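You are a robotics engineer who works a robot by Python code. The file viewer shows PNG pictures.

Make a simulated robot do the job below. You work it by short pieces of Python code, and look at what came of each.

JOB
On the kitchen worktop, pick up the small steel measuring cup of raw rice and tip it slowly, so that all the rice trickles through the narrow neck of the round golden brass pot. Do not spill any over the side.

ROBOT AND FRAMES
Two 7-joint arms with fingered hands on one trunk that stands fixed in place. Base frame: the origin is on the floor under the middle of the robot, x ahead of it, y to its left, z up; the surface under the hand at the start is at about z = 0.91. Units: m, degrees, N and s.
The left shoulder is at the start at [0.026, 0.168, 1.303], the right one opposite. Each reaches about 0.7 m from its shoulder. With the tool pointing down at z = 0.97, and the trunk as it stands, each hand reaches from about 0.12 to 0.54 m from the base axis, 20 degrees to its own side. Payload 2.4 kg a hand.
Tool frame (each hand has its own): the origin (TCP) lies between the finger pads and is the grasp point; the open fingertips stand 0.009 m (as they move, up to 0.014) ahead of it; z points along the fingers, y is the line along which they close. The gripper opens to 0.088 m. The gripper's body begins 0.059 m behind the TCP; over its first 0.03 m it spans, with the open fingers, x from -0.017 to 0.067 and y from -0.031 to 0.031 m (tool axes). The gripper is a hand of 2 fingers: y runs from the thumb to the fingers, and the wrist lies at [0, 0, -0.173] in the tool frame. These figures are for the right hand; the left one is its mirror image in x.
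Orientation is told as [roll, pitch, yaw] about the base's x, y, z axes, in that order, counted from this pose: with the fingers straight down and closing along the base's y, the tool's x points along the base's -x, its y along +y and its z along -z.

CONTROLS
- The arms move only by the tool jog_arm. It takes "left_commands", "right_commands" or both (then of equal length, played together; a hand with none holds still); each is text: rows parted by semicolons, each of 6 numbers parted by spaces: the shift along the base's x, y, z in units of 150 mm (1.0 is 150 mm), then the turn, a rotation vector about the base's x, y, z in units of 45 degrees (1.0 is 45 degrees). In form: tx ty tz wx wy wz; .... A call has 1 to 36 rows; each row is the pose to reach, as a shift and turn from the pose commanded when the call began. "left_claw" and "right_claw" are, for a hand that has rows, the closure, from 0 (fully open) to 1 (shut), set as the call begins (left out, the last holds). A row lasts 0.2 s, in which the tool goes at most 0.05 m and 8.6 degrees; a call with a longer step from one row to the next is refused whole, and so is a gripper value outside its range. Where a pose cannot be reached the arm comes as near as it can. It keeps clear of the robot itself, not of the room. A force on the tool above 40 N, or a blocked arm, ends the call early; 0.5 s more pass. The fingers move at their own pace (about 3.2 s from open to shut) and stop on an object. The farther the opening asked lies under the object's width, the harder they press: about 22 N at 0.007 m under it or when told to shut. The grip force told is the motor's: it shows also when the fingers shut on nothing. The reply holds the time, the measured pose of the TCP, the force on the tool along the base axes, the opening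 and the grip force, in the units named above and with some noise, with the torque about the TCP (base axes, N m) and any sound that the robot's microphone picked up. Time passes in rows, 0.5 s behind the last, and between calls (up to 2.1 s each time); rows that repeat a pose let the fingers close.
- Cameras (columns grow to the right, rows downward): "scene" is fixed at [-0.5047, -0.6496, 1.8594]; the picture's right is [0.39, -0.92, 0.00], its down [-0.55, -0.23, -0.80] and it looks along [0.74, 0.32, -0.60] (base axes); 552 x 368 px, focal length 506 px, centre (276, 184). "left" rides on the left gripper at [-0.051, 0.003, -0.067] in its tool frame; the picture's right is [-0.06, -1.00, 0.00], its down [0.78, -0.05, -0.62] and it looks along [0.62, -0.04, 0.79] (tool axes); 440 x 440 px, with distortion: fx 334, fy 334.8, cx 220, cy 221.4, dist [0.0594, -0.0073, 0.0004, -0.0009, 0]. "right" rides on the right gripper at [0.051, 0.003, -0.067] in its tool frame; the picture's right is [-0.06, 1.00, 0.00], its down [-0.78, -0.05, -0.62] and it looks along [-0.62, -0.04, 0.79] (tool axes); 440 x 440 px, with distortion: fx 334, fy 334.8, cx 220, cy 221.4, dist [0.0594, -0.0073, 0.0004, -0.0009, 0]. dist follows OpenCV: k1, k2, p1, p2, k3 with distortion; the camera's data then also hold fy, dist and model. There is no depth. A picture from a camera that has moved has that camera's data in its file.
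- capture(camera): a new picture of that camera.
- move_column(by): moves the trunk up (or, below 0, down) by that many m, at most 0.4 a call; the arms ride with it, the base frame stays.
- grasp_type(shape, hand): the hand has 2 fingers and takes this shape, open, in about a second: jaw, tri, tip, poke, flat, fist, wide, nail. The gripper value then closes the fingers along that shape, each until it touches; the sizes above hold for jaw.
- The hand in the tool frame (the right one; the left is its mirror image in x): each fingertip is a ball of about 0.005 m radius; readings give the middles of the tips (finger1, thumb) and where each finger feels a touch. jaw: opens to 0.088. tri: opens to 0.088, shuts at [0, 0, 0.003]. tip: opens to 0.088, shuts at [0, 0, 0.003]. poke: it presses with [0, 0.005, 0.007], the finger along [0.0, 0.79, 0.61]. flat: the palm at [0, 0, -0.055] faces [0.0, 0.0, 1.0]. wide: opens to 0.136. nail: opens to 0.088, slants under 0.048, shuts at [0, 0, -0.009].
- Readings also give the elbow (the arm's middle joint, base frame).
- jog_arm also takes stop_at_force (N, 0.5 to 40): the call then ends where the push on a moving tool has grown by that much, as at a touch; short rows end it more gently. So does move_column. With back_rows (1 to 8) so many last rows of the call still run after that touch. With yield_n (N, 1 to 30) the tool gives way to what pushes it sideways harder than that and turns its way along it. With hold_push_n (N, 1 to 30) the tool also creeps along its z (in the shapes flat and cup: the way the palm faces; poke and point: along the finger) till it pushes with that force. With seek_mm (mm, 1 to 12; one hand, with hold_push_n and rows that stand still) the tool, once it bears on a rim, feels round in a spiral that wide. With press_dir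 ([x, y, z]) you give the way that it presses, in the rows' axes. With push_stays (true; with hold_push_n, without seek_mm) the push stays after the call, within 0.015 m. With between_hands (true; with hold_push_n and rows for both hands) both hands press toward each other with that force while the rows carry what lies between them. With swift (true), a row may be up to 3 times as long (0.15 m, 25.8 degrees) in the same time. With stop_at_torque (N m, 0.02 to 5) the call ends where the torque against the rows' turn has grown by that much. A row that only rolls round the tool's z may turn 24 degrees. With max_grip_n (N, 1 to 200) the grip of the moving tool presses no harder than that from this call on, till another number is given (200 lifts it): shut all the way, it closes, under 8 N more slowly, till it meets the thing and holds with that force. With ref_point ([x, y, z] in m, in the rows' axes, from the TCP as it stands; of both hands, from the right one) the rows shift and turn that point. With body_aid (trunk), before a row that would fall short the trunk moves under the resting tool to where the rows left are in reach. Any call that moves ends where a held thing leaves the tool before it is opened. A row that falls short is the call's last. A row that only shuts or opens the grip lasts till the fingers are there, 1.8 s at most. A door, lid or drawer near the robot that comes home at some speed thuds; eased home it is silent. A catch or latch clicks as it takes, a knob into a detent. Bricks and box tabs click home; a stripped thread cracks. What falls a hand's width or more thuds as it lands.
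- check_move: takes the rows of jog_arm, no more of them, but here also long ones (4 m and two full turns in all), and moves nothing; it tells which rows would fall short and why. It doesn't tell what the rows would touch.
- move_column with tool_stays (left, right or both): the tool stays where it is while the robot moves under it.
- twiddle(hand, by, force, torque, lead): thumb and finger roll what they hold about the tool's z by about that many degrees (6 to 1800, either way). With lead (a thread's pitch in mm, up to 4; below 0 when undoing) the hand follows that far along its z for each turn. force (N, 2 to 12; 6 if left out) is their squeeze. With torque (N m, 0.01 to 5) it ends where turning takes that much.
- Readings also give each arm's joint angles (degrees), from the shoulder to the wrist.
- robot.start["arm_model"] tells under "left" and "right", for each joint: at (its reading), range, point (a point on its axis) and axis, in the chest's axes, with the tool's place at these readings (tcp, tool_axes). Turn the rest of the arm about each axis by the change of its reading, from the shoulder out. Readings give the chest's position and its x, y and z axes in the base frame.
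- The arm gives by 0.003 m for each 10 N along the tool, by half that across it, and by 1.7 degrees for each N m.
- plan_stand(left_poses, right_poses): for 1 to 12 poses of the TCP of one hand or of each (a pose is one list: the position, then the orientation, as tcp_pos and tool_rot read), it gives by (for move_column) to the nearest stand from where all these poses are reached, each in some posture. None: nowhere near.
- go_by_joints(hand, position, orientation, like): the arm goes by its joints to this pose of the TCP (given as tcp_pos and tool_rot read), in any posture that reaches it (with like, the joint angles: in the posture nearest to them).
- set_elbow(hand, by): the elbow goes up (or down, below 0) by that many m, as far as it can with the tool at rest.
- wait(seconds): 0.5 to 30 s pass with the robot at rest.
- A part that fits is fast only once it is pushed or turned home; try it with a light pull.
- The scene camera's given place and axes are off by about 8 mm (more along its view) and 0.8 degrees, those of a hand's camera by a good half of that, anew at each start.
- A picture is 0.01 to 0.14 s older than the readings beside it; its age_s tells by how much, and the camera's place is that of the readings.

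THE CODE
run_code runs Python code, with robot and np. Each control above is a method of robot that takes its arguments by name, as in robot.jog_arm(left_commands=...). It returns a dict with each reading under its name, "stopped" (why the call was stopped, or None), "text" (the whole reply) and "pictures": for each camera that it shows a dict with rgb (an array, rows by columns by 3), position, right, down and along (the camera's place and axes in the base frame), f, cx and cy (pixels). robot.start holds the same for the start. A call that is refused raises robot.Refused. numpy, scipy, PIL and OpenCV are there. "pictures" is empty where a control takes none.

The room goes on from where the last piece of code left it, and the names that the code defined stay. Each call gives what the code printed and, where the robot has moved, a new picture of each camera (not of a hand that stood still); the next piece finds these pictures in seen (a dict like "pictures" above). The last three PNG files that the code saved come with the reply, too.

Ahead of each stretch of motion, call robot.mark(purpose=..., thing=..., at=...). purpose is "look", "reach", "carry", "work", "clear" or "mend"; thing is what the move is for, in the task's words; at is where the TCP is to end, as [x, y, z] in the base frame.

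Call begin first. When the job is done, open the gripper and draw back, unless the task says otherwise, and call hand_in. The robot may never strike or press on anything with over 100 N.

Request:
begin()

```text
The code runs in /workdir/runs/start0.
clock: 0.0
left_tcp_pos: [0.3513, -0.071, 1.3806]
left_tool_rot: [0.1, 0.1, 0.0]
left_force: [-0.6, -0.5, -0.2]
left_wrist_torque: [0.02, -0.02, 0.0]
left_grip_width: 0.0877
left_grasp_force: 0.0
left_shape: jaw
left_fingertips: [[0.0003, 0.0495, 0.0032], [0.0002, -0.0498, 0.0027]]
left_joint angles: [120.2, -1.4, -74.1, 62.6, -69.1, 115.1, -17.1]
left_elbow: [0.2576, 0.1374, 1.4379]
right_tcp_pos: [0.2493, -0.3801, 1.3064]
right_tool_rot: [0.2, 0.1, 0.1]
right_force: [-0.3, -0.7, 0.4]
right_wrist_torque: [0.01, -0.01, -0.01]
right_grip_width: 0.0879
right_grasp_force: 0.1
right_shape: jaw
right_fingertips: [[-0.0006, 0.0484, 0.0031], [-0.0001, -0.0492, 0.0026]]
right_joint angles: [15.0, 143.3, -20.6, 107.3, -39.9, 77.5, 84.6]
right_elbow: [0.0001, -0.3366, 1.5119]
trunk travel left (down, up): [-0.532, 0.318]
chest position: [0.0085, -0.0012, 1.3028]
chest axes: [[0.9997, 0.0004, -0.0249], [-0.0004, 1.0, 0.0017], [0.0249, -0.0016, 0.9997]]
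at 0 s; pictures: scene, right, left
```

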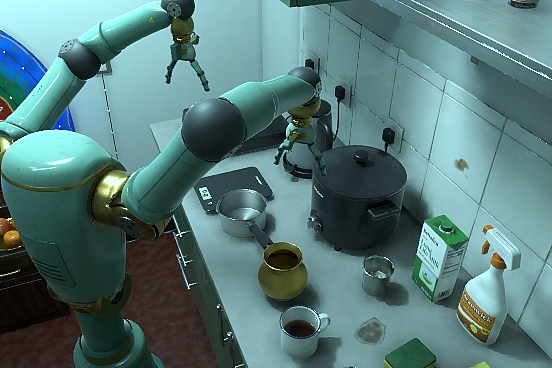

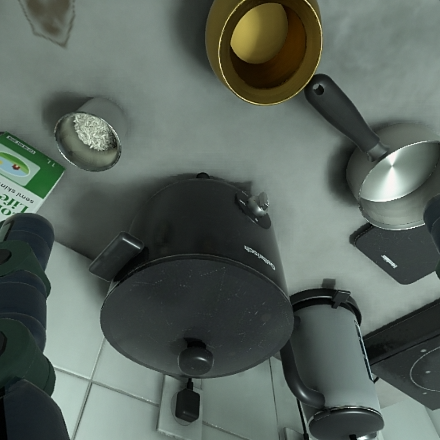

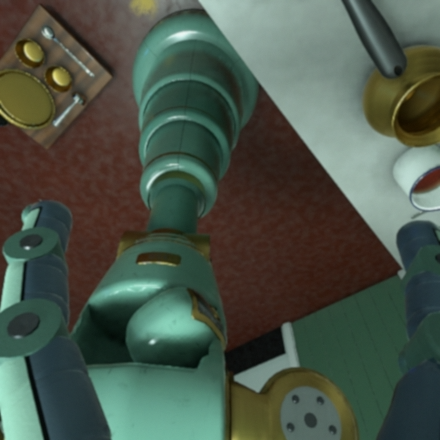

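```python
from PIL import Image
import cv2, json
S=robot.start
for k,v in S.items():
    if k not in('pictures','text'): print(k,v)
for c,p in S['pictures'].items():
    print(c,{k:v for k,v in p.items() if k!='rgb'})
def crop(p,box,s,name):
    im=Image.fromarray(p['rgb']).crop(box); im=im.resize((im.width*s,im.height*s),Image.BICUBIC); im.save(name)
crop(S['pictures']['scene'],(230,200,480,368),5,'a.png')
crop(S['pictures']['right'],(30,70,150,190),8,'b.png')
crop(S['pictures']['right'],(180,0,360,130),6,'c.png')
```

```text
stopped None
clock 0.0
left_tcp_pos [0.3513, -0.071, 1.3806]
left_tool_rot [0.1, 0.1, 0.0]
left_force [-0.6, -0.5, -0.2]
left_wrist_torque [0.02, -0.02, 0.0]
left_grip_width 0.0877
left_grasp_force 0.0
left_shape jaw
left_fingertips [[0.0003, 0.0495, 0.0032], [0.0002, -0.0498, 0.0027]]
left_joint angles [120.2, -1.4, -74.1, 62.6, -69.1, 115.1, -17.1]
left_elbow [0.2576, 0.1374, 1.4379]
right_tcp_pos [0.2493, -0.3801, 1.3064]
right_tool_rot [0.2, 0.1, 0.1]
right_force [-0.3, -0.7, 0.4]
right_wrist_torque [0.01, -0.01, -0.01]
right_grip_width 0.0879
right_grasp_force 0.1
right_shape jaw
right_fingertips [[-0.0006, 0.0484, 0.0031], [-0.0001, -0.0492, 0.0026]]
right_joint angles [15.0, 143.3, -20.6, 107.3, -39.9, 77.5, 84.6]
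right_elbow [0.0001, -0.3366, 1.5119]
trunk travel left (down, up) [-0.532, 0.318]
chest position [0.0085, -0.0012, 1.3028]
chest axes [[0.9997, 0.0004, -0.0249], [-0.0004, 1.0, 0.0017], [0.0249, -0.0016, 0.9997]]
arm_model {'left': {'at': [120.25, -1.37, -74.07, 62.6, -69.06, 115.15, -17.14], 'range': [[-66.0, 170.0], [-23.0, 147.0], [-147.0, 147.0], [2.0, 144.0], [-164.0, 164.0], [-115.0, 115.0], [-172.0, 172.0]], 'point': [[0.0168, 0.1059, 0.0002], [0.0168, 0.17, 0.0001], [0.0868, 0.1681, 0.0411], [0.2457, 0.1373, 0.143], [0.2892, 0.0799, 0.1872], [0.3326, -0.0667, 0.2608], [0.334, -0.0669, 0.2058]], 'axis': [[0.0, -1.0, 0.0017], [-0.5058, 0.0014, 0.8626], [-0.8624, 0.0232, -0.5057], [0.4807, -0.2757, -0.8324], [-0.2559, 0.8639, -0.4339], [0.9551, 0.2952, 0.0245], [-0.0264, 0.0024, 0.9996]], 'slides': [False, False, False, False, False, False, False], 'tcp': [0.3371, -0.0671, 0.0878], 'tool_axes': [[-0.9997, -0.0004, -0.0264], [-0.0004, 1.0, -0.0024], [0.0264, -0.0024, -0.9996]]}, 'right': {'at': [15.02, 143.32, -20.61, 107.33, -39.94, 77.5, 84.6], 'range': [[-66.0, 170.0], [-23.0, 147.0], [-147.0, 147.0], [2.0, 144.0], [-164.0, 164.0], [-115.0, 115.0], [-172.0, 172.0]], 'point': [[0.0168, -0.1016, 0.0005], [0.0168, -0.1657, 0.0006], [-0.0002, -0.214, 0.0635], [-0.0136, -0.3346, 0.2113], [0.0669, -0.3599, 0.2168], [0.2327, -0.3755, 0.1845], [0.2342, -0.3756, 0.1295]], 'axis': [[0.0, -1.0, 0.0017], [-0.9652, -0.0004, -0.2615], [-0.2097, -0.5961, 0.775], [0.1936, 0.7517, 0.6305], [0.9774, -0.0919, -0.1905], [0.0937, 0.9956, 0.0004], [0.0263, -0.0021, -0.9997]], 'slides': [False, False, False, False, False, False, False], 'tcp': [0.2373, -0.3758, 0.0114], 'tool_axes': [[-0.9997, -0.0005, -0.0263], [-0.0004, 1.0, -0.0021], [0.0263, -0.0021, -0.9997]]}}
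scene {'position': array([-0.5047, -0.6496,  1.8594]), 'right': array([ 0.3934, -0.9194,  0.    ]), 'down': array([-0.548 , -0.2345, -0.8029]), 'along': array([ 0.7382,  0.3159, -0.5961]), 'f': 505.5, 'cx': 276.0, 'cy': 184.0, 'age_s': 0.088}
right {'position': array([ 0.1984, -0.376 ,  1.3742]), 'right': array([0.0608, 0.9981, 0.0022]), 'down': array([ 0.7851, -0.0493,  0.6173]), 'along': array([ 0.6164, -0.0358, -0.7867]), 'f': 334.0, 'cx': 220.0, 'cy': 221.4, 'fy': 334.8, 'dist': array([ 0.0594, -0.0073,  0.0004, -0.0009,  0.    ]), 'model': 'radial', 'age_s': 0.1}
left {'position': array([ 0.4015, -0.0691,  1.4473]), 'right': array([ 0.0631, -0.998 , -0.0018]), 'down': array([-0.7834, -0.0507,  0.6194]), 'along': array([-0.6182, -0.0377, -0.7851]), 'f': 334.0, 'cx': 220.0, 'cy': 221.4, 'fy': 334.8, 'dist': array([ 0.0594, -0.0073,  0.0004, -0.0009,  0.    ]), 'model': 'radial', 'age_s': 0.097}
at 0 s; pictures: a.png, b.png, c.png
```

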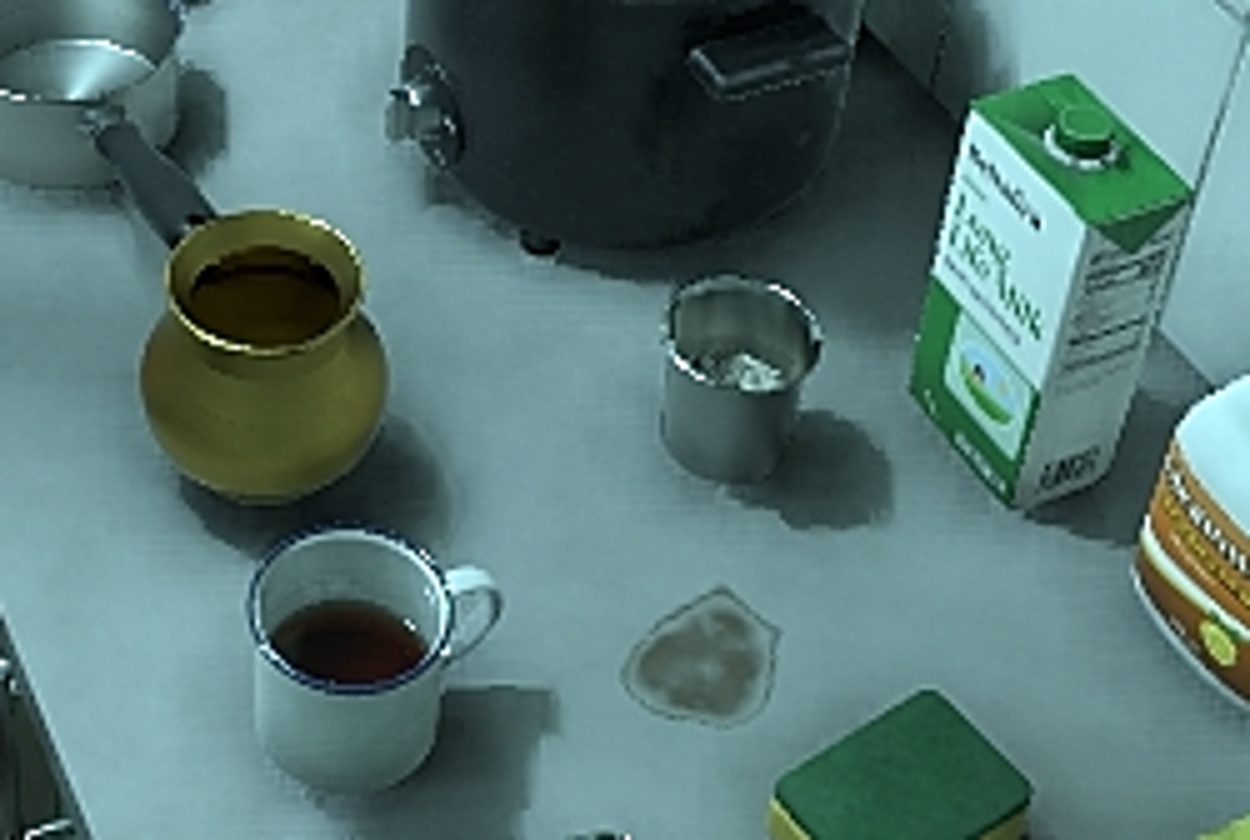

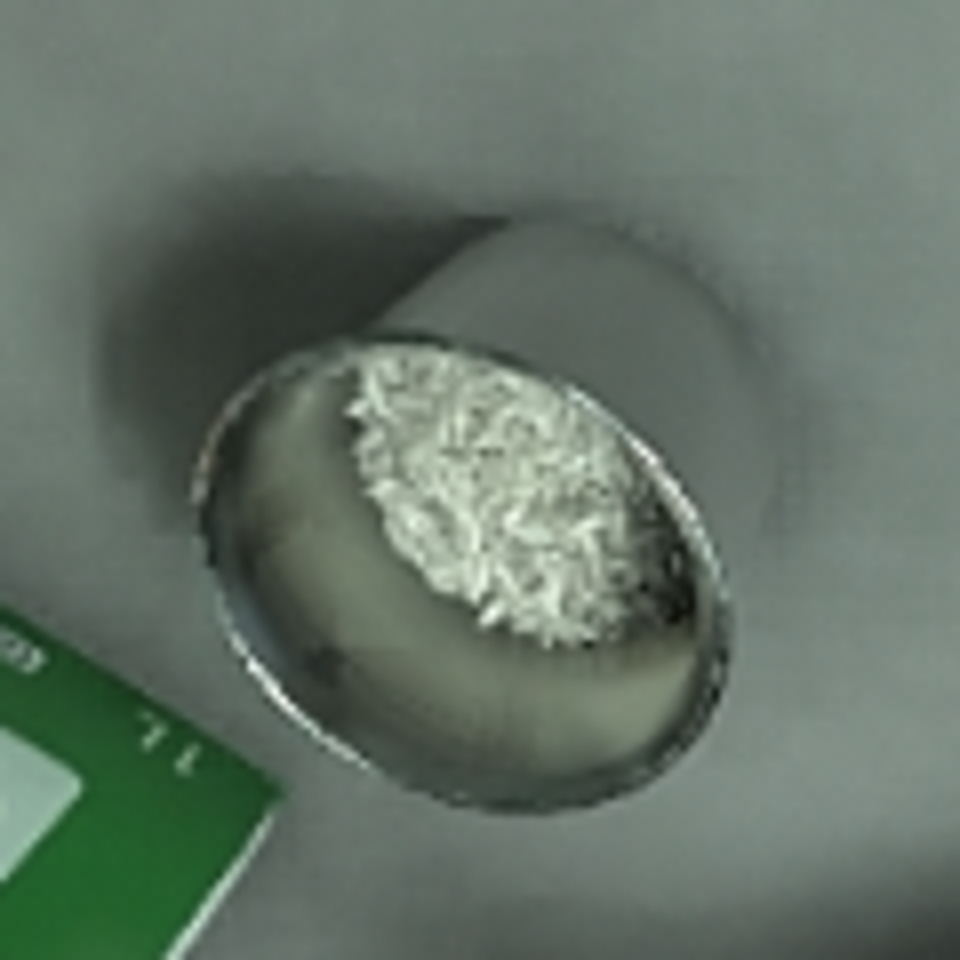

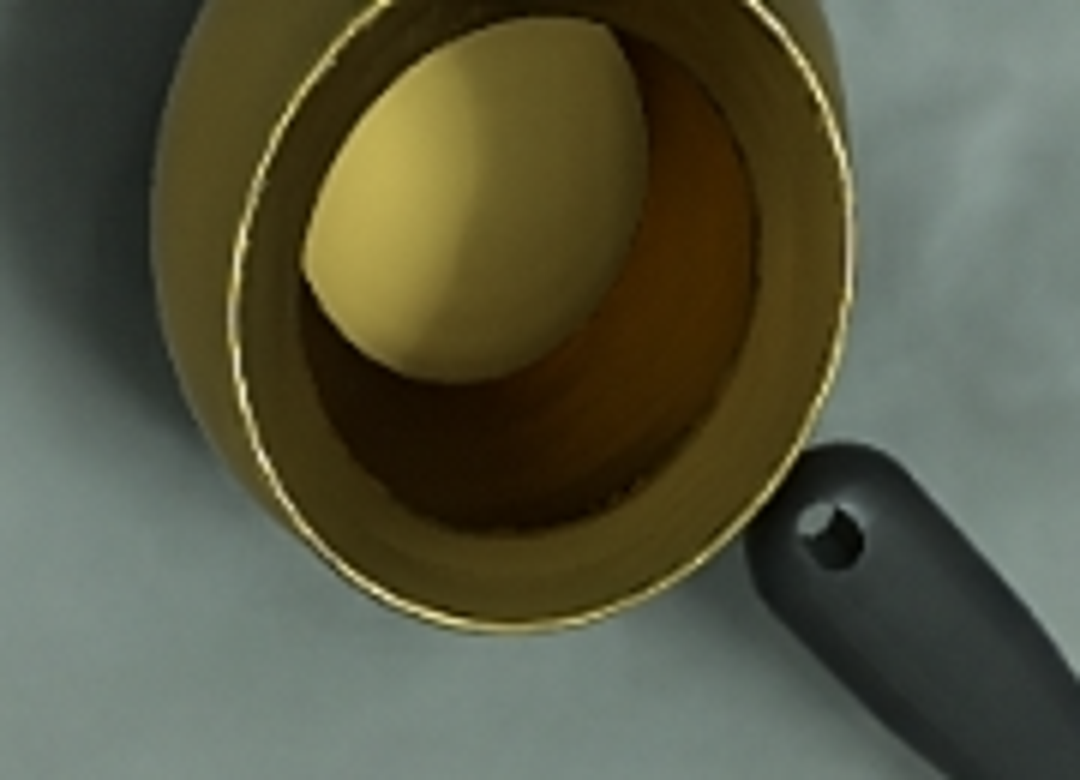

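```python
from scipy.optimize import least_squares
from scipy.spatial.transform import Rotation as Rot
def camR(p): return np.array([p['right'],p['down'],p['along']],float).T
def Kd(p):
    return np.array([[p['f'],0,p['cx']],[0,p.get('fy',p['f']),p['cy']],[0,0,1.]]), np.array(p.get('dist',np.zeros(5)),float)
def rays(p,uv):
    K,d=Kd(p); uv=np.array(uv,float).reshape(-1,1,2)
    n=cv2.undistortPoints(uv,K,d).reshape(-1,2)
    r=np.c_[n,np.ones(len(n))]@camR(p).T
    return r/np.linalg.norm(r,axis=1)[:,None]
def onz(p,uv,z):
    r=rays(p,uv); o=np.array(p['position']); return o+r*((z-o[2])/r[:,2])[:,None]
def proj(p,P):
    K,d=Kd(p); Q=(np.array(P,float).reshape(-1,3)-p['position'])@camR(p)
    return cv2.projectPoints(Q,np.zeros(3),np.zeros(3),K,d)[0].reshape(-1,2)
def tri(obs):
    A=np.zeros((3,3));b=np.zeros(3)
    for p,uv in obs:
        r=rays(p,uv)[0];M=np.eye(3)-np.outer(r,r);A+=M;b+=M@p['position']
    X=np.linalg.solve(A,b)
    return X,[np.round(proj(p,X)[0]-uv,1) for p,uv in obs]
def un(pts,o,s): return np.array(pts,float)/s+np.array(o)
def circ(P):
    A=np.c_[2*P[:,:2],np.ones(len(P))];x=np.linalg.lstsq(A,(P[:,:2]**2).sum(1),rcond=None)[0]
    r=np.sqrt(x[2]+x[0]**2+x[1]**2);return x[:2].round(4),round(r,4),round(np.std(np.linalg.norm(P[:,:2]-x[:2],axis=1)),4)
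sc,ri,le=[S['pictures'][k] for k in('scene','right','left')]
cupR=un([(195,500),(215,425),(280,360),(380,330),(480,348),(580,390),(660,460),(720,560),(735,640),(700,735),(620,795),(530,812),(430,797),(330,745),(250,670),(210,590)],(30,70),8)
cupS=un([(664,330),(680,293),(730,275),(790,290),(822,340),(805,378),(755,393),(700,380),(672,355)],(230,200),5)
potS=un([(166,280),(190,232),(265,209),(335,232),(364,280),(340,327),(270,353),(195,330)],(230,200),5)
potR=un([(380,0),(290,120),(240,250),(232,340),(260,460),(330,565),(420,618),(510,630),(620,610),(720,545),(800,440),(845,320),(850,200),(815,90),(755,0)],(180,0),6)
for z in np.arange(.95,1.02,.01): print('cup',round(z,3),circ(onz(ri,cupR,z)),circ(onz(sc,cupS,z)))
for z in np.arange(.99,1.07,.01): print('pot',round(z,3),circ(onz(ri,potR,z)),circ(onz(sc,potS,z)))
crop(sc,(0,0,552,368),3,'a.png');crop(ri,(0,0,440,440),3,'b.png');crop(le,(320,0,440,240),5,'c.png')
```

```text
cup 0.95 (array([ 0.3865, -0.5641]), np.float64(0.0431), np.float64(0.0003)) (array([ 0.4064, -0.5358]), np.float64(0.0398), np.float64(0.0009))
cup 0.96 (array([ 0.3821, -0.5597]), np.float64(0.0421), np.float64(0.0003)) (array([ 0.3964, -0.537 ]), np.float64(0.0393), np.float64(0.0009))
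cup 0.97 (array([ 0.3776, -0.5553]), np.float64(0.041), np.float64(0.0003)) (array([ 0.3864, -0.5383]), np.float64(0.0389), np.float64(0.0009))
cup 0.98 (array([ 0.3732, -0.5508]), np.float64(0.04), np.float64(0.0003)) (array([ 0.3764, -0.5395]), np.float64(0.0384), np.float64(0.0009))
cup 0.99 (array([ 0.3688, -0.5464]), np.float64(0.039), np.float64(0.0003)) (array([ 0.3663, -0.5408]), np.float64(0.038), np.float64(0.0009))
cup 1.0 (array([ 0.3643, -0.542 ]), np.float64(0.038), np.float64(0.0003)) (array([ 0.3563, -0.542 ]), np.float64(0.0376), np.float64(0.0008))
cup 1.01 (array([ 0.3599, -0.5375]), np.float64(0.037), np.float64(0.0003)) (array([ 0.3463, -0.5433]), np.float64(0.0371), np.float64(0.0008))
cup 1.02 (array([ 0.3555, -0.5331]), np.float64(0.036), np.float64(0.0002)) (array([ 0.3363, -0.5445]), np.float64(0.0367), np.float64(0.0008))
pot 0.99 (array([ 0.2817, -0.3285]), np.float64(0.053), np.float64(0.0004)) (array([ 0.3107, -0.3188]), np.float64(0.0483), np.float64(0.0005))
pot 1.0 (array([ 0.2795, -0.3297]), np.float64(0.0516), np.float64(0.0004)) (array([ 0.3013, -0.3226]), np.float64(0.0478), np.float64(0.0005))
pot 1.01 (array([ 0.2773, -0.331 ]), np.float64(0.0503), np.float64(0.0004)) (array([ 0.292 , -0.3264]), np.float64(0.0472), np.float64(0.0005))
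pot 1.02 (array([ 0.2752, -0.3322]), np.float64(0.0489), np.float64(0.0004)) (array([ 0.2826, -0.3302]), np.float64(0.0467), np.float64(0.0005))
pot 1.03 (array([ 0.273 , -0.3334]), np.float64(0.0475), np.float64(0.0003)) (array([ 0.2732, -0.334 ]), np.float64(0.0461), np.float64(0.0005))
pot 1.04 (array([ 0.2708, -0.3347]), np.float64(0.0461), np.float64(0.0003)) (array([ 0.2638, -0.3378]), np.float64(0.0456), np.float64(0.0005))
pot 1.05 (array([ 0.2687, -0.3359]), np.float64(0.0447), np.float64(0.0003)) (array([ 0.2544, -0.3416]), np.float64(0.045), np.float64(0.0005))
pot 1.06 (array([ 0.2665, -0.3371]), np.float64(0.0434), np.float64(0.0003)) (array([ 0.2451, -0.3455]), np.float64(0.0444), np.float64(0.0005))
pot 1.07 (array([ 0.2643, -0.3384]), np.float64(0.042), np.float64(0.0003)) (array([ 0.2357, -0.3493]), np.float64(0.0439), np.float64(0.0005))
at 0 s; pictures: a.png, b.png, c.png
```

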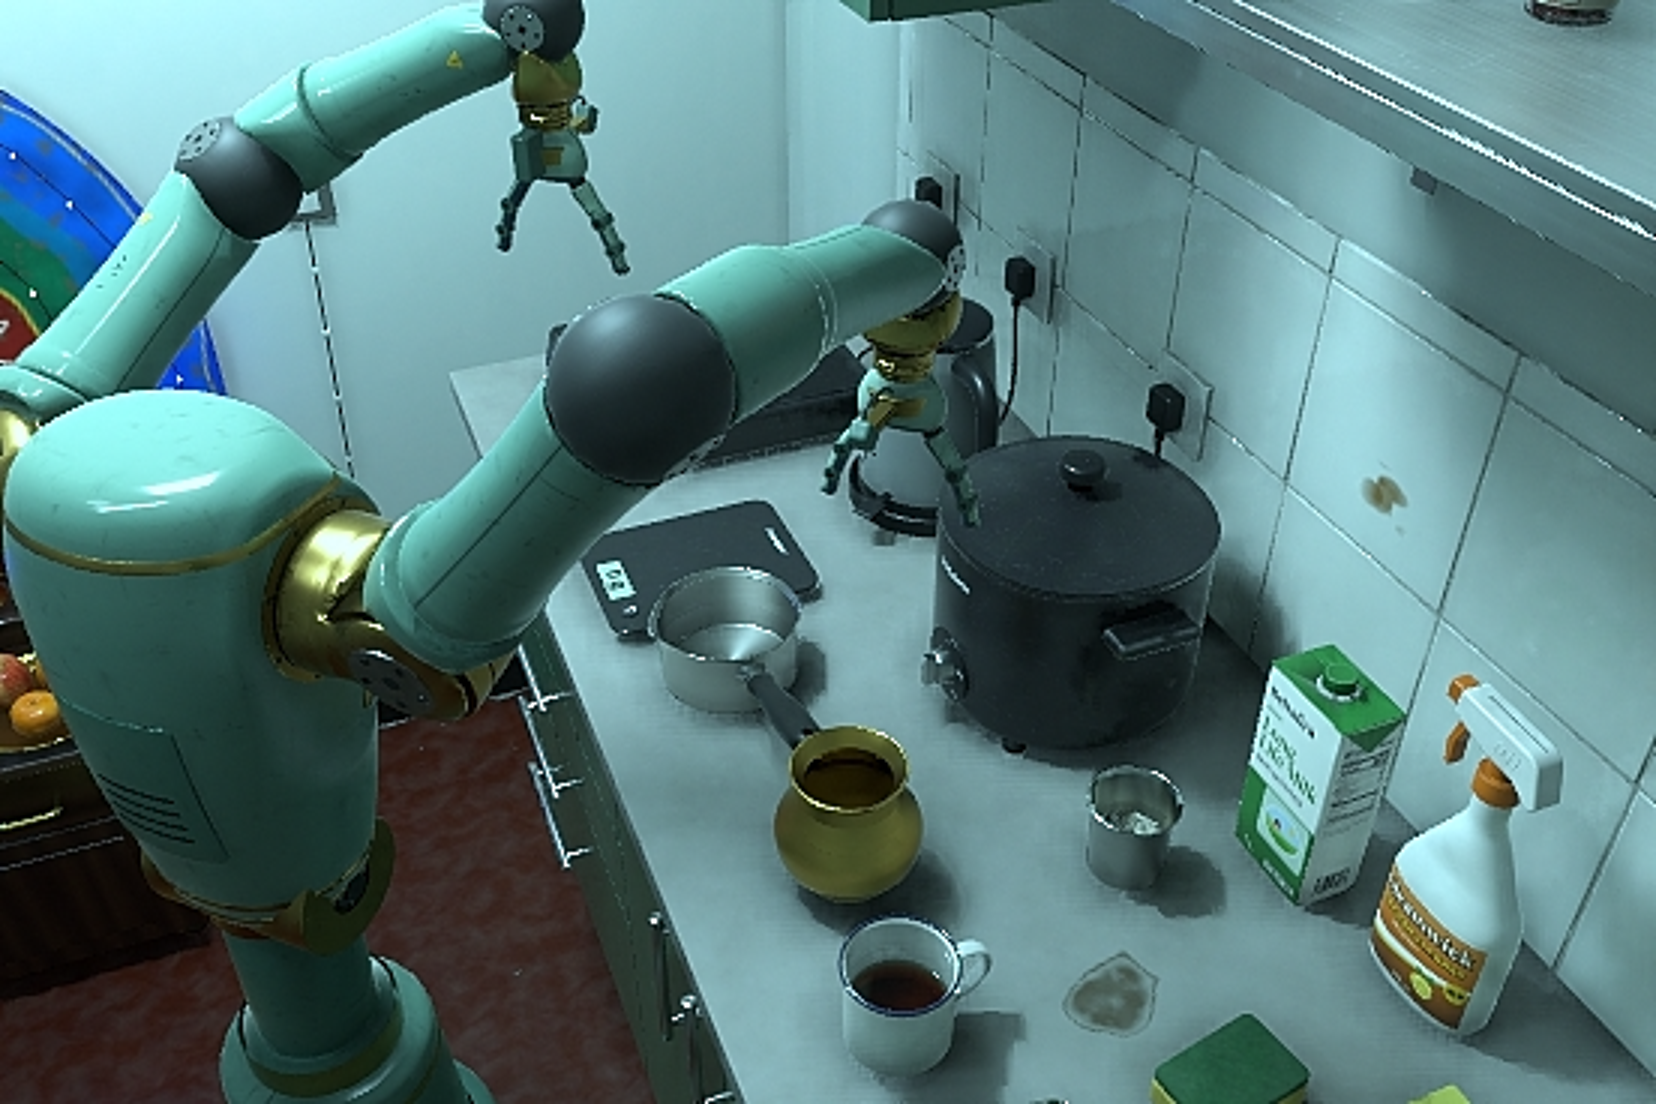

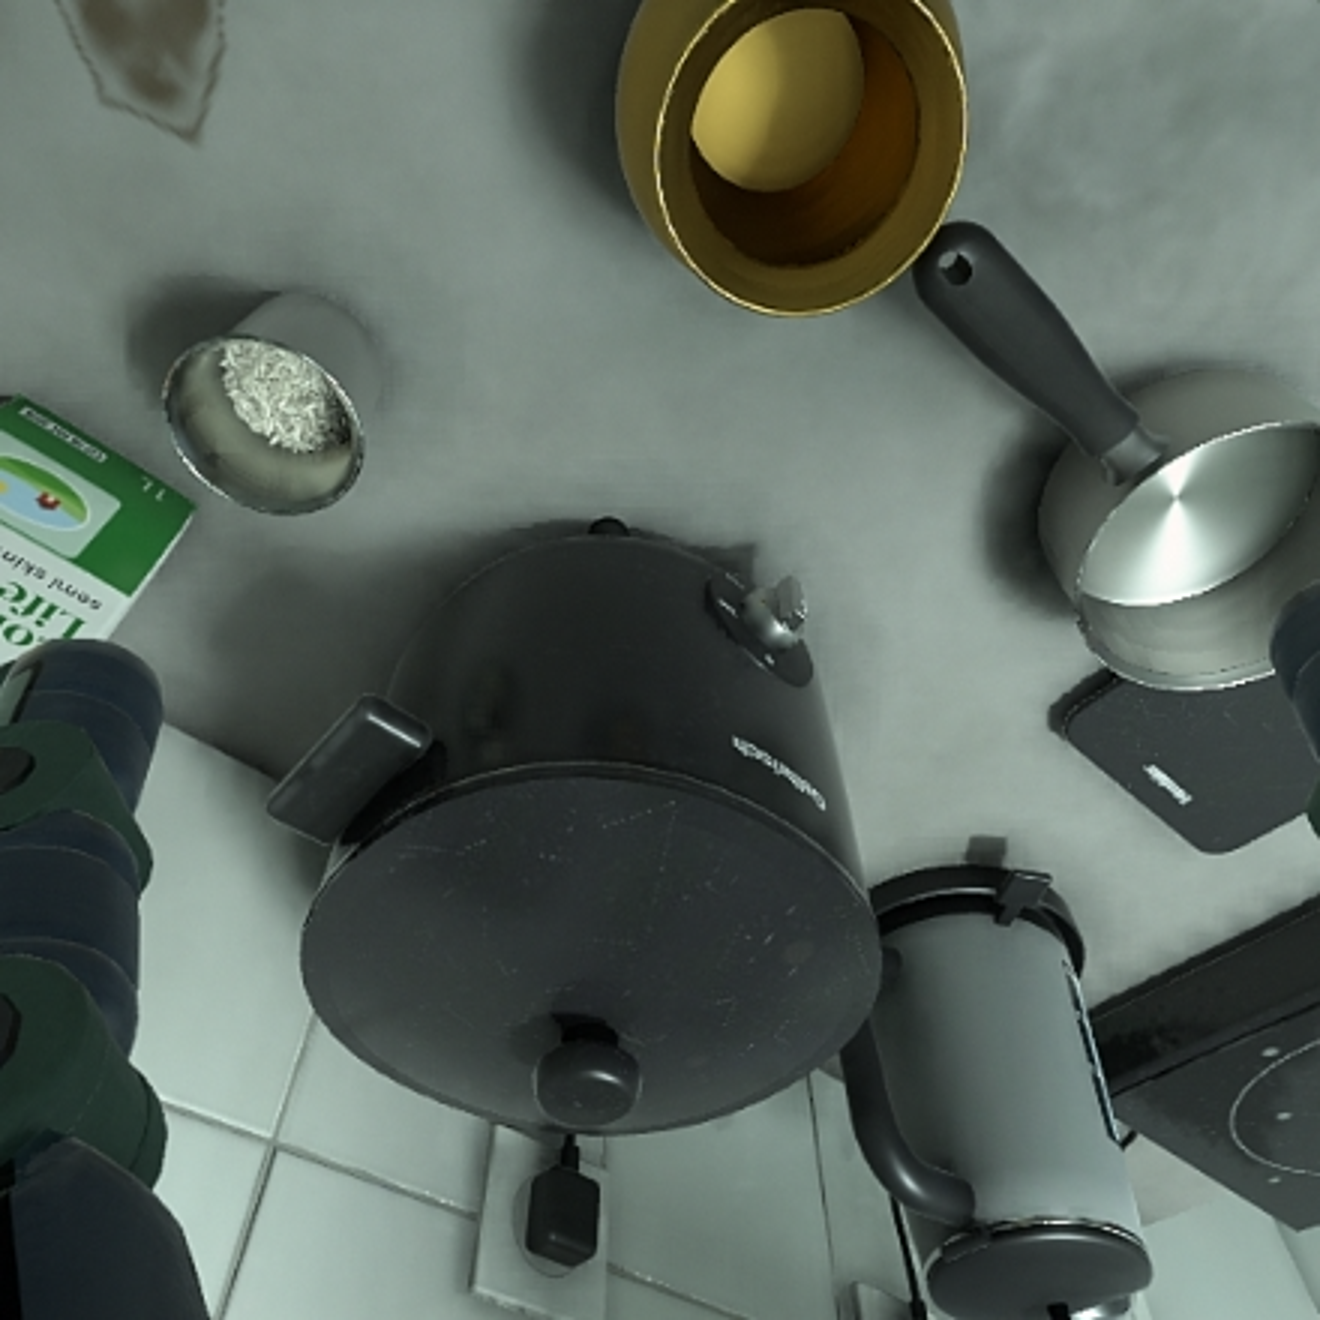

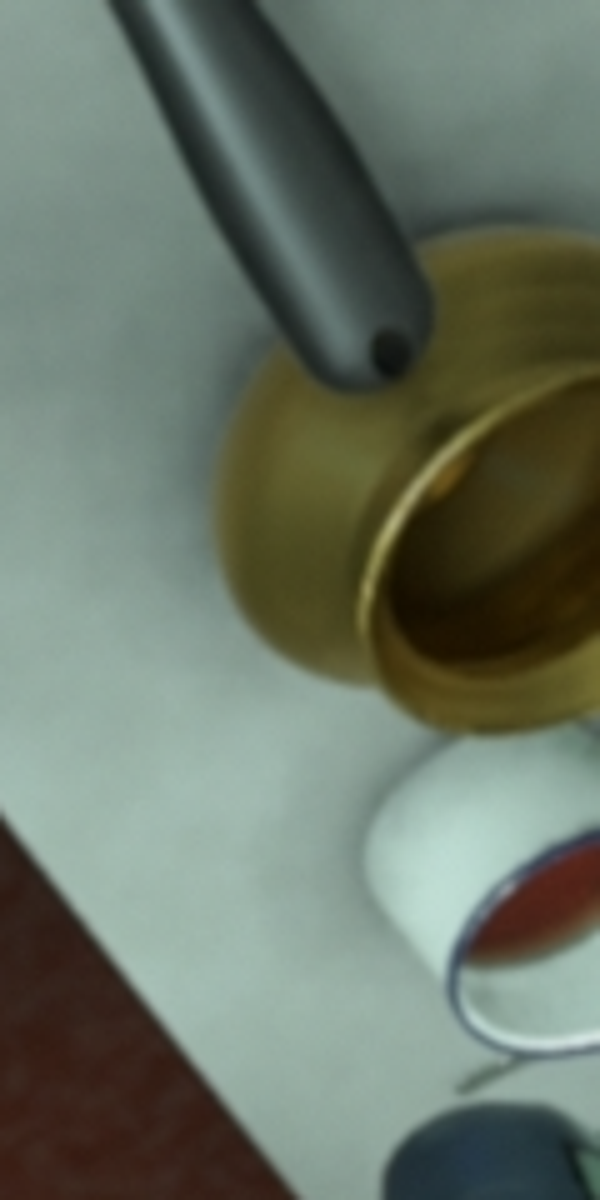

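```python
s3=lambda u,v:np.array([u,v])/3-.333
s5=lambda u,v:un([(u,v)],(230,200),5)[0]-.4
l5=lambda u,v:un([(u,v)],(320,0),5)[0]-.4
print('stain tip',tri([(sc,s5(722,588)),(ri,s3(194,140))]))
print('stain 2',tri([(sc,s5(779,632)),(ri,s3(103,100))]))
print('milk corner',tri([(sc,s5(910,388)),(ri,s3(197,507))]))
print('cooker knob',tri([(sc,s3(1083,462)),(ri,s3(587,1090))]))
print('cooker foot',tri([(sc,s3(1013,748)),(ri,s3(608,523))]))
print('hole',tri([(sc,s5(197,220)),(ri,s3(955,266)),(le,l5(390,352))]))
print('plug',tri([(sc,s3(1162,405)),(ri,s3(563,1215))]))
mugS=un([(249,600),(280,543),(350,522),(420,547),(453,610),(425,672),(355,695),(280,667)],(230,200),5)-.4
mugL=un([(600,833),(520,870),(465,930),(448,990),(480,1045),(540,1058),(600,1050)],(320,0),5)-.4
potL=un([(600,365),(520,392),(440,455),(385,535),(362,620),(385,690),(450,733),(530,730),(600,700)],(320,0),5)-.4
for z in (.98,.99,1.0,1.01): print('mug',z,circ(onz(sc,mugS,z)),circ(onz(le,mugL,z)))
for z in (1.02,1.03,1.04,1.05): print('pot',z,circ(onz(le,potL,z)))
for n,uv in dict(milk1=(1237,838),milk2=(1300,905),milk3=(1357,880),spray=(1450,1035),sprayL=(1375,945),sprayR=(1500,1010),edge1=(452,375),edge2=(740,1100),wall1=(1215,625),wall2=(1650,1060),cupb=(1130,888)).items(): print(n,onz(sc,[s3(*uv)],.91).round(3))
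for n,uv in dict(sp1=(1248,1013),sp2=(1308,1072),sp3=(1155,1070)).items(): print(n,onz(sc,[s3(*uv)],.94).round(3))
for z in (1.08,1.1,1.12,1.14): print(z,onz(sc,[s3(1272,660),s3(1343,735),s3(1405,715),s3(1333,645)],z).round(3).tolist())
ckS=[s3(*a) for a in [(940,520),(985,455),(1080,435),(1180,465),(1220,530),(1180,580),(1090,598),(990,575)]]
ckR=[s3(*a) for a in [(302,960),(370,820),(560,762),(760,810),(880,950),(800,1075),(600,1135),(400,1080)]]
for z in (1.06,1.08,1.1,1.12): print('ck',z,circ(onz(sc,ckS,z)),circ(onz(ri,ckR,z)))
print('ck handle',tri([(sc,s3(1120,655)),(ri,s3(365,697))]),tri([(sc,s3(1198,630)),(ri,s3(268,808))]))
# check scene calibration with fingertips
for h in('left','right'):
    t=np.array(S[h+'_tcp_pos']);print(h,(proj(sc,[t+[0,.049,-.003],t+[0,-.05,-.003]])+.33)*3)
```

```text
stain tip (array([ 0.27403736, -0.56335658,  0.92340023]), [array([ 0.9, -0.5]), array([ 1.4, -1.5])])
stain 2 (array([ 0.25942303, -0.59293441,  0.92390692]), [array([ 0.8, -0.5]), array([ 1.3, -1.3])])
milk corner (array([ 0.43201216, -0.61866984,  0.92534089]), [array([ 1., -1.]), array([ 1.3, -2.1])])
cooker knob (array([ 0.55599871, -0.42616224,  1.16917637]), [array([-0. , -1.4]), array([-0.7, -3.4])])
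cooker foot (array([ 0.45761877, -0.4169046 ,  0.92049226]), [array([ 0.6, -0.3]), array([ 0.8, -0.8])])
hole (array([ 0.30711912, -0.2834008 ,  1.02215133]), [array([-0.2, -0.7]), array([-0.5, -2.9]), array([ 0.8, -1.6])])
plug (array([ 0.72039702, -0.4574463 ,  1.14075365]), [array([-0.3, -1.2]), array([-0.9, -2.5])])
mug 0.98 (array([ 0.1534, -0.4234]), np.float64(0.0446), np.float64(0.0007)) (array([ 0.1231, -0.4417]), np.float64(0.0447), np.float64(0.0004))
mug 0.99 (array([ 0.1459, -0.426 ]), np.float64(0.0441), np.float64(0.0007)) (array([ 0.1291, -0.4337]), np.float64(0.0438), np.float64(0.0003))
mug 1.0 (array([ 0.1384, -0.4285]), np.float64(0.0436), np.float64(0.0007)) (array([ 0.135 , -0.4257]), np.float64(0.0428), np.float64(0.0003))
mug 1.01 (array([ 0.1309, -0.4311]), np.float64(0.0431), np.float64(0.0007)) (array([ 0.141 , -0.4178]), np.float64(0.0419), np.float64(0.0003))
pot 1.02 (array([ 0.259 , -0.3462]), np.float64(0.0469), np.float64(0.0007))
pot 1.03 (array([ 0.2623, -0.3398]), np.float64(0.0458), np.float64(0.0007))
pot 1.04 (array([ 0.2656, -0.3333]), np.float64(0.0447), np.float64(0.0007))
pot 1.05 (array([ 0.269 , -0.3268]), np.float64(0.0436), np.float64(0.0007))
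milk1 [[ 0.437 -0.618  0.91 ]]
milk2 [[ 0.385 -0.679  0.91 ]]
milk3 [[ 0.43  -0.717  0.91 ]]
spray [[ 0.304 -0.8    0.91 ]]
sprayL [[ 0.367 -0.739  0.91 ]]
sprayR [[ 0.342 -0.833  0.91 ]]
edge1 [[0.828 0.432 0.91 ]]
edge2 [[ 0.05  -0.344  0.91 ]]
wall1 [[ 0.711 -0.544  0.91 ]]
wall2 [[ 0.339 -0.935  0.91 ]]
cupb [[ 0.349 -0.549  0.91 ]]
sp1 [[ 0.241 -0.66   0.94 ]]
sp2 [[ 0.208 -0.707  0.94 ]]
sp3 [[ 0.167 -0.609  0.94 ]]
1.08 [[0.468, -0.613, 1.08], [0.402, -0.676, 1.08], [0.443, -0.716, 1.08], [0.505, -0.654, 1.08]]
1.1 [[0.443, -0.614, 1.1], [0.379, -0.676, 1.1], [0.419, -0.715, 1.1], [0.48, -0.654, 1.1]]
1.12 [[0.418, -0.615, 1.12], [0.356, -0.675, 1.12], [0.394, -0.713, 1.12], [0.454, -0.654, 1.12]]
1.14 [[0.393, -0.616, 1.14], [0.332, -0.674, 1.14], [0.37, -0.711, 1.14], [0.428, -0.654, 1.14]]
ck 1.06 (array([ 0.6352, -0.4119]), np.float64(0.129), np.float64(0.003)) (array([ 0.6506, -0.4392]), np.float64(0.1515), np.float64(0.0039))
ck 1.08 (array([ 0.6066, -0.4178]), np.float64(0.1257), np.float64(0.0029)) (array([ 0.6218, -0.4352]), np.float64(0.1418), np.float64(0.0036))
ck 1.1 (array([ 0.5781, -0.4238]), np.float64(0.1225), np.float64(0.0028)) (array([ 0.593 , -0.4312]), np.float64(0.1322), np.float64(0.0034))
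ck 1.12 (array([ 0.5496, -0.4297]), np.float64(0.1193), np.float64(0.0028)) (array([ 0.5642, -0.4272]), np.float64(0.1225), np.float64(0.0031))
ck handle (array([ 0.4356349 , -0.50159246,  1.07673454]), [array([ 0.9, -1.2]), array([ 1.2, -2.9])]) (array([ 0.48547263, -0.55217053,  1.08234425]), [array([ 0.8, -1.6]), array([ 1. , -3.4])])
left [[502.89791443 241.61295561]
 [620.60003979 265.06256665]]
right [[834.81073635 489.38196201]
 [979.17930414 524.07791782]]
at 0 s; pictures: none, as the robot has not moved
```

```python
AM=S['arm_model']['right']
q0=np.array(AM['at']);RNG=np.array(AM['range']);PT=np.array(AM['point']);AX=np.array(AM['axis']);AX/=np.linalg.norm(AX,axis=1)[:,None]
CP=np.array(S['chest position']);CA=np.array(S['chest axes']).T
def rod(a,t):
    K=np.array([[0,-a[2],a[1]],[a[2],0,-a[0]],[-a[1],a[0],0]]);return np.eye(3)+np.sin(t)*K+(1-np.cos(t))*K@K
def fk(q,dz=0):
    R=CA.copy();t=CP+[0,0,dz];pts=[];axs=[]
    for i in range(7):
        pts.append(R@PT[i]+t);axs.append(R@AX[i])
        Ri=rod(AX[i],np.radians(q[i]-q0[i]));t=t+R@(PT[i]-Ri@PT[i]);R=R@Ri
    return R@np.array(AM['tcp'])+t,R@np.array(AM['tool_axes']).T,np.array(pts),np.array(axs)
print(fk(q0)[:3])
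R0=np.diag([-1.,1,-1])
def rpy2R(r): return Rot.from_euler('xyz',r,degrees=True).as_matrix()@R0
def R2rpy(R): return Rot.from_matrix(R@R0).as_euler('xyz',degrees=True)
def Rz(a): return rod([0,0,1],np.radians(a))
def graspR(az,p,up=True):
    p=np.radians(p);z=np.array([np.cos(p),0,-np.sin(p)]);x=np.array([np.sin(p),0,np.cos(p)])*(1 if up else -1)
    return Rz(az)@np.c_[x,np.cross(z,x),z]
def ik(P,R,q,dz=0,n=60,cen=0.0):
    q=np.array(q,float)
    for k in range(n):
        p,r,pts,axs=fk(q,dz)
        e=np.r_[P-p,.2*Rot.from_matrix(R@r.T).as_rotvec()]
        J=np.r_[np.cross(axs,p-pts).T,.2*axs.T]
        Ji=J.T@np.linalg.inv(J@J.T+1e-5*np.eye(6))
        dq=Ji@e
        if cen and k<n-8:
            u=(q-RNG.mean(1))/(np.ptp(RNG,axis=1)/2)
            dq+=(np.eye(7)-Ji@J)@(-cen*u**3)
        dq=np.degrees(dq);dq*=min(1,15/max(abs(dq).max(),1e-9));q=np.clip(q+dq,RNG[:,0],RNG[:,1])
        if not cen and np.linalg.norm(e)<1e-4:break
    return q,np.linalg.norm(e)
rng=np.random.default_rng(0)
G=np.array([.367,-.544,.957])
for az in(-15,0,15):
    sols=[]
    for k in range(25):
        q,e=ik(G,graspR(az,25),rng.uniform(RNG[:,0],RNG[:,1]),n=100,cen=.3)
        if e<1e-3 and not any(abs(q-s).max()<20 for s in sols): sols.append(q);print(az,q.round(),fk(q)[2][3].round(3))
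print('mug handle',onz(sc,[s5(500,595)],.975))
crop(sc,(265,85,345,185),10,'a.png');crop(sc,(150,10,225,100),10,'b.png')
def rows(P0,Rr0,poses):
    return '; '.join(' '.join('%.5f'%v for v in np.r_[(P-P0)/.15,np.degrees(Rot.from_matrix(R@Rr0.T).as_rotvec())/45]) for P,R in poses)
Pc=np.array(S['right_tcp_pos']);Rc=rpy2R(S['right_tool_rot'])
r=robot.check_move(right_commands=rows(Pc,Rc,[(Pc+[0,-.05,-.05],Rz(80)@Rc),(Pc+[0,-.1,-.1],Rz(160)@Rc),(G+[-.08,0,.05],graspR(0,25)),(G,graspR(0,25))]))
print(r)
```

```text
(array([ 0.24616299, -0.37692332,  1.30764895]), array([[-1.00005476e+00, -8.52170000e-04,  1.40042000e-03],
       [-8.57800000e-04,  1.00000320e+00, -4.89960000e-04],
       [-1.40043000e-03, -3.89410000e-04, -1.00005853e+00]]), array([[ 2.53480500e-02, -1.02794080e-01,  1.30270881e+00],
       [ 2.53761800e-02, -1.66894240e-01,  1.30269981e+00],
       [ 9.96681000e-03, -2.15301680e-01,  1.36592213e+00],
       [ 2.99290000e-04, -3.36143520e-01,  1.51380643e+00],
       [ 8.09222100e-02, -3.61420120e-01,  1.51725732e+00],
       [ 2.45874440e-01, -3.76902120e-01,  1.48081207e+00],
       [ 2.46004530e-01, -3.76913520e-01,  1.42579105e+00]]))
-15 [  -6.   42.   21.   63.  -83.   21. -150.] [ 0.028 -0.355  1.107]
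-15 [  9.  25.  49.  63.  66. -43.  24.] [ 0.073 -0.301  1.071]
-15 [  3.  71. -40.  63.  75.  17. 101.] [ 0.05  -0.416  1.197]
-15 [ 17.  74. -63.  63. -93. -23. -82.] [ 0.064 -0.42   1.213]
-15 [  59.   74. -123.   63.  104.   35.  100.] [ 0.101 -0.42   1.237]
0 [ 25.  70. -72.  46.  43.  36. 136.] [ 0.08  -0.413  1.2  ]
0 [ 16.  32.  54.  46.  72. -60.   4.] [ 0.096 -0.331  1.098]
0 [  37.   71.  -92.   46. -124.  -39.  -48.] [ 0.091 -0.413  1.208]
0 [ 64.  40. 147.  46. 148.  75. 141.] [ 0.19  -0.353  1.192]
mug handle [[ 0.18762579 -0.4792782   0.975     ]]
{'stopped': None, 'text': 'right hand would fall short: row 3, 4 (row 3: joint 6 at its end (1 is at the shoulder); short by 0.122 m and 187.0 degrees; another posture of the arm reaches the last pose; with body_aid the robot looks for a place from which the rows are in reach)\nright fingertips at the last pose, as now bent (base frame): [[0.369, -0.592, 0.956], [0.368, -0.494, 0.957]]', 'right hand would fall short': 'row 3, 4 (row 3: joint 6 at its end (1 is at the shoulder); short by 0.122 m and 187.0 degrees; another posture of the arm reaches the last pose; with body_aid the robot looks for a place from which the rows are in reach)', 'right fingertips at the last pose, as now bent (base frame)': [[0.369, -0.592, 0.956], [0.368, -0.494, 0.957]], 'pictures': {}}
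at 0 s; pictures: scene, a.png, b.png
```

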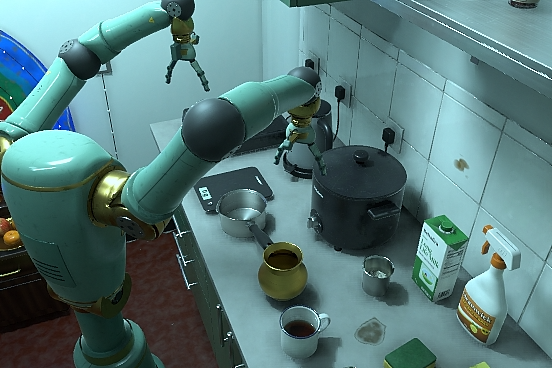

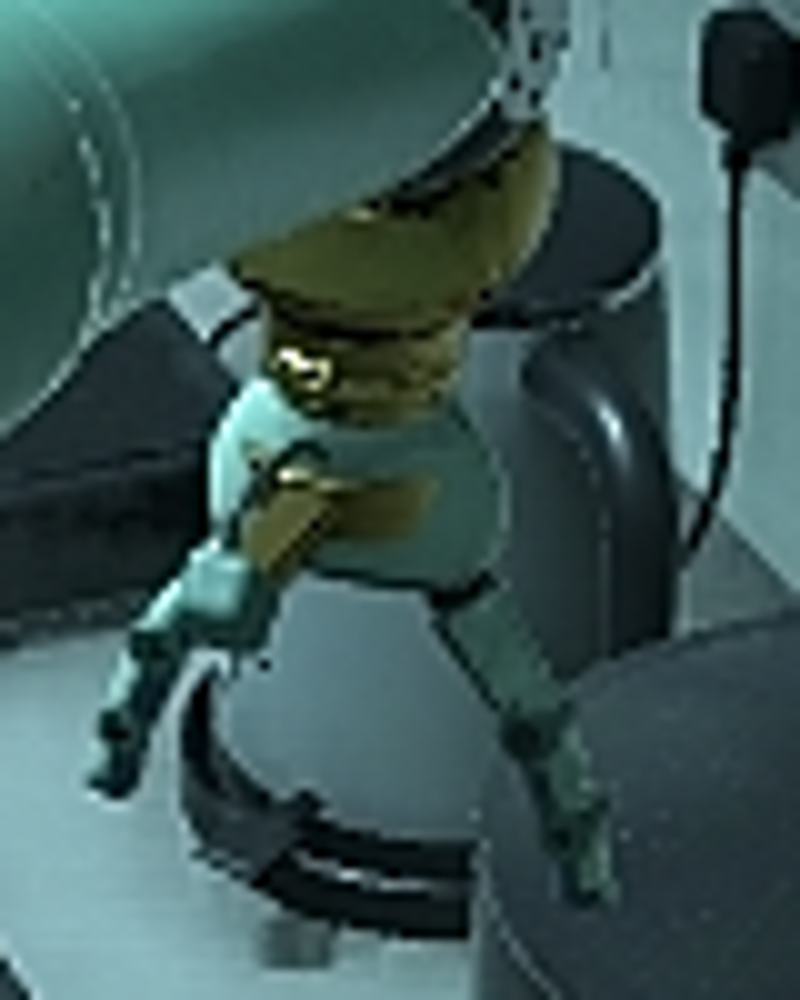

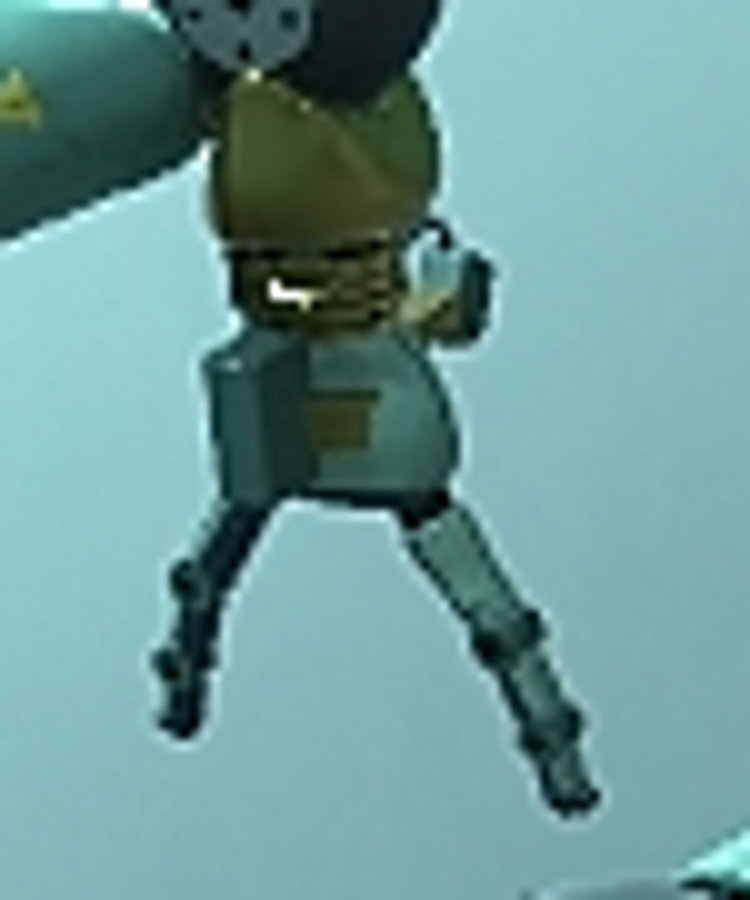

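```python
def ease(t): return t*t*(3-2*t)
def tiltR(azlip,th):
    l=np.array([np.cos(np.radians(azlip)),np.sin(np.radians(azlip)),0]);return rod(np.cross([0,0,1],l),np.radians(th)),l
W1=np.array([.225,-.46,1.20])
def reach(t):
    # start = graspR(180,90)
    az=180+(-8-180)*t;p=90+(32-90)*ease(np.clip((t-.25)/.75,0,1))
    return Pc+(W1-Pc)*t,graspR(az,p)
print(np.abs(graspR(180,90)-Rc).max())
path=[reach(t) for t in np.linspace(0,1,11)[1:]]
Rg=graspR(-3,25)
path+=[(np.array([.27,-.53,1.05]),Rg),(G-.07*Rg[:,2],Rg),(G,Rg),(G+[-.02,0,.10],Rg)]
POT=np.array([.271,-.335,1.035])
def pourpose(th,azh=5,psi=80,back=.018,h=.025):
    T,l=tiltR(azh+psi,th)
    lip=POT-back*l+[0,0,h]
    return lip-T@(l*.0385+[0,0,.032]),T@graspR(azh,25)
path+=[pourpose(0,back=.05,h=.05),pourpose(40,back=.03,h=.05)]+[pourpose(t) for t in(70,90,110,125,135)]
q=q0.copy()
for P,R in path:
    q,e=ik(P,R,q);pts=fk(q)[2];print(P.round(3),q.round(),round(e,4),pts[3].round(3),pts[5].round(3))
def rows(P0,Rr0,poses):
    out=[];prev=np.zeros(3)
    for P,R in poses:
        v=Rot.from_matrix(R@Rr0.T).as_rotvec();n=np.linalg.norm(v)
        if n>1e-6:
            v2=v*(n-2*np.pi)/n
            if np.linalg.norm(v2-prev)<np.linalg.norm(v-prev): v=v2
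        prev=v;out.append(' '.join('%.5f'%a for a in np.r_[(P-P0)/.15,np.degrees(v)/45]))
    return '; '.join(out)
print(robot.check_move(right_commands=rows(Pc,Rc,path))['text'])
```

```text
0.0034906460986589443
[ 0.247 -0.388  1.296] [ 12. 146. -25. 107. -37.  73.  98.] 0.0 [ 0.009 -0.328  1.521] [ 0.247 -0.388  1.469]
[ 0.244 -0.396  1.285] [ 11. 147. -28. 107. -36.  70. 114.] 0.0001 [ 0.013 -0.325  1.523] [ 0.244 -0.396  1.458]
[ 0.242 -0.404  1.274] [ 10. 147. -31. 107. -35.  68. 130.] 0.0001 [ 0.017 -0.326  1.523] [ 0.243 -0.406  1.448]
[ 0.24  -0.412  1.264] [  6. 147. -34. 103. -28.  69. 142.] 0.0 [ 0.03  -0.329  1.521] [ 0.244 -0.43   1.436]
[ 0.237 -0.42   1.253] [  5. 143. -39.  98. -19.  71. 151.] 0.0 [ 0.034 -0.343  1.51 ] [ 0.234 -0.465  1.42 ]
[ 0.235 -0.428  1.243] [  9. 139. -47.  96. -10.  70. 159.] 0.0 [ 0.019 -0.359  1.494] [ 0.205 -0.498  1.398]
[ 0.232 -0.436  1.232] [ 17. 136. -57.  99.  -0.  62. 165.] 0.0 [-0.011 -0.37   1.48 ] [ 0.162 -0.515  1.369]
[ 0.23  -0.444  1.221] [ 29. 137. -69. 107.   9.  49. 166.] 0.0001 [-0.048 -0.371  1.467] [ 0.118 -0.507  1.338]
[ 0.227 -0.452  1.211] [ 40. 139. -78. 117.  19.  30. 165.] 0.0 [-0.087 -0.366  1.45 ] [ 0.088 -0.479  1.31 ]
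[ 0.225 -0.46   1.2  ] [ 52. 140. -84. 128.  26.   5. 163.] 0.0 [-0.119 -0.362  1.424] [ 0.08  -0.439  1.292]
[ 0.27 -0.53  1.05] [ 102.  115. -134.   90.   20.   19.  145.] 0.0 [-0.066 -0.42   1.267] [ 0.113 -0.522  1.123]
[ 0.304 -0.541  0.987] [  80.   85. -147.   71.   80.   44.  112.] 0.0001 [ 0.056 -0.435  1.273] [ 0.147 -0.532  1.06 ]
[ 0.367 -0.544  0.957] [  66.   66. -147.   50.   92.   49.  122.] 0.0 [ 0.127 -0.408  1.23 ] [ 0.21  -0.536  1.03 ]
[ 0.347 -0.544  1.057] [ 100.   97. -137.   78.   43.   20.  136.] 0.0 [ 0.015 -0.438  1.281] [ 0.19  -0.536  1.13 ]
[ 0.263 -0.423  1.053] [  98.  122. -134.  113.   31.    9.  125.] 0.0 [-0.098 -0.407  1.268] [ 0.107 -0.437  1.126]
[ 0.264 -0.415  1.085] [ 112.  134. -135.  131.    8.  -23.  103.] 0.0 [-0.131 -0.374  1.221] [ 0.112 -0.375  1.159]
[ 0.266 -0.396  1.085] [ 125.  142. -147.  136.  -20.  -37.   87.] 0.0168 [-0.131 -0.344  1.169] [ 0.118 -0.329  1.142]
[ 0.267 -0.385  1.098] [ 130.  147. -147.  139.  -36.  -41.   73.] 0.0628 [-0.13  -0.327  1.147] [ 0.121 -0.319  1.15 ]
[ 0.268 -0.37   1.107] [ 131.  147. -147.  140.  -58.  -45.   68.] 0.1182 [-0.129 -0.327  1.146] [ 0.122 -0.316  1.154]
[ 0.269 -0.357  1.11 ] [ 131.  147. -147.  139.  -75.  -48.   64.] 0.1568 [-0.129 -0.327  1.146] [ 0.122 -0.318  1.153]
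[ 0.27  -0.348  1.11 ] [ 131.  147. -147.  138.  -85.  -49.   62.] 0.178 [-0.128 -0.327  1.145] [ 0.123 -0.321  1.15 ]
every row is in reach
right fingertips at the last pose, as now bent (base frame): [[0.283, -0.316, 1.146], [0.26, -0.382, 1.077]]
at 0 s; pictures: scene
```

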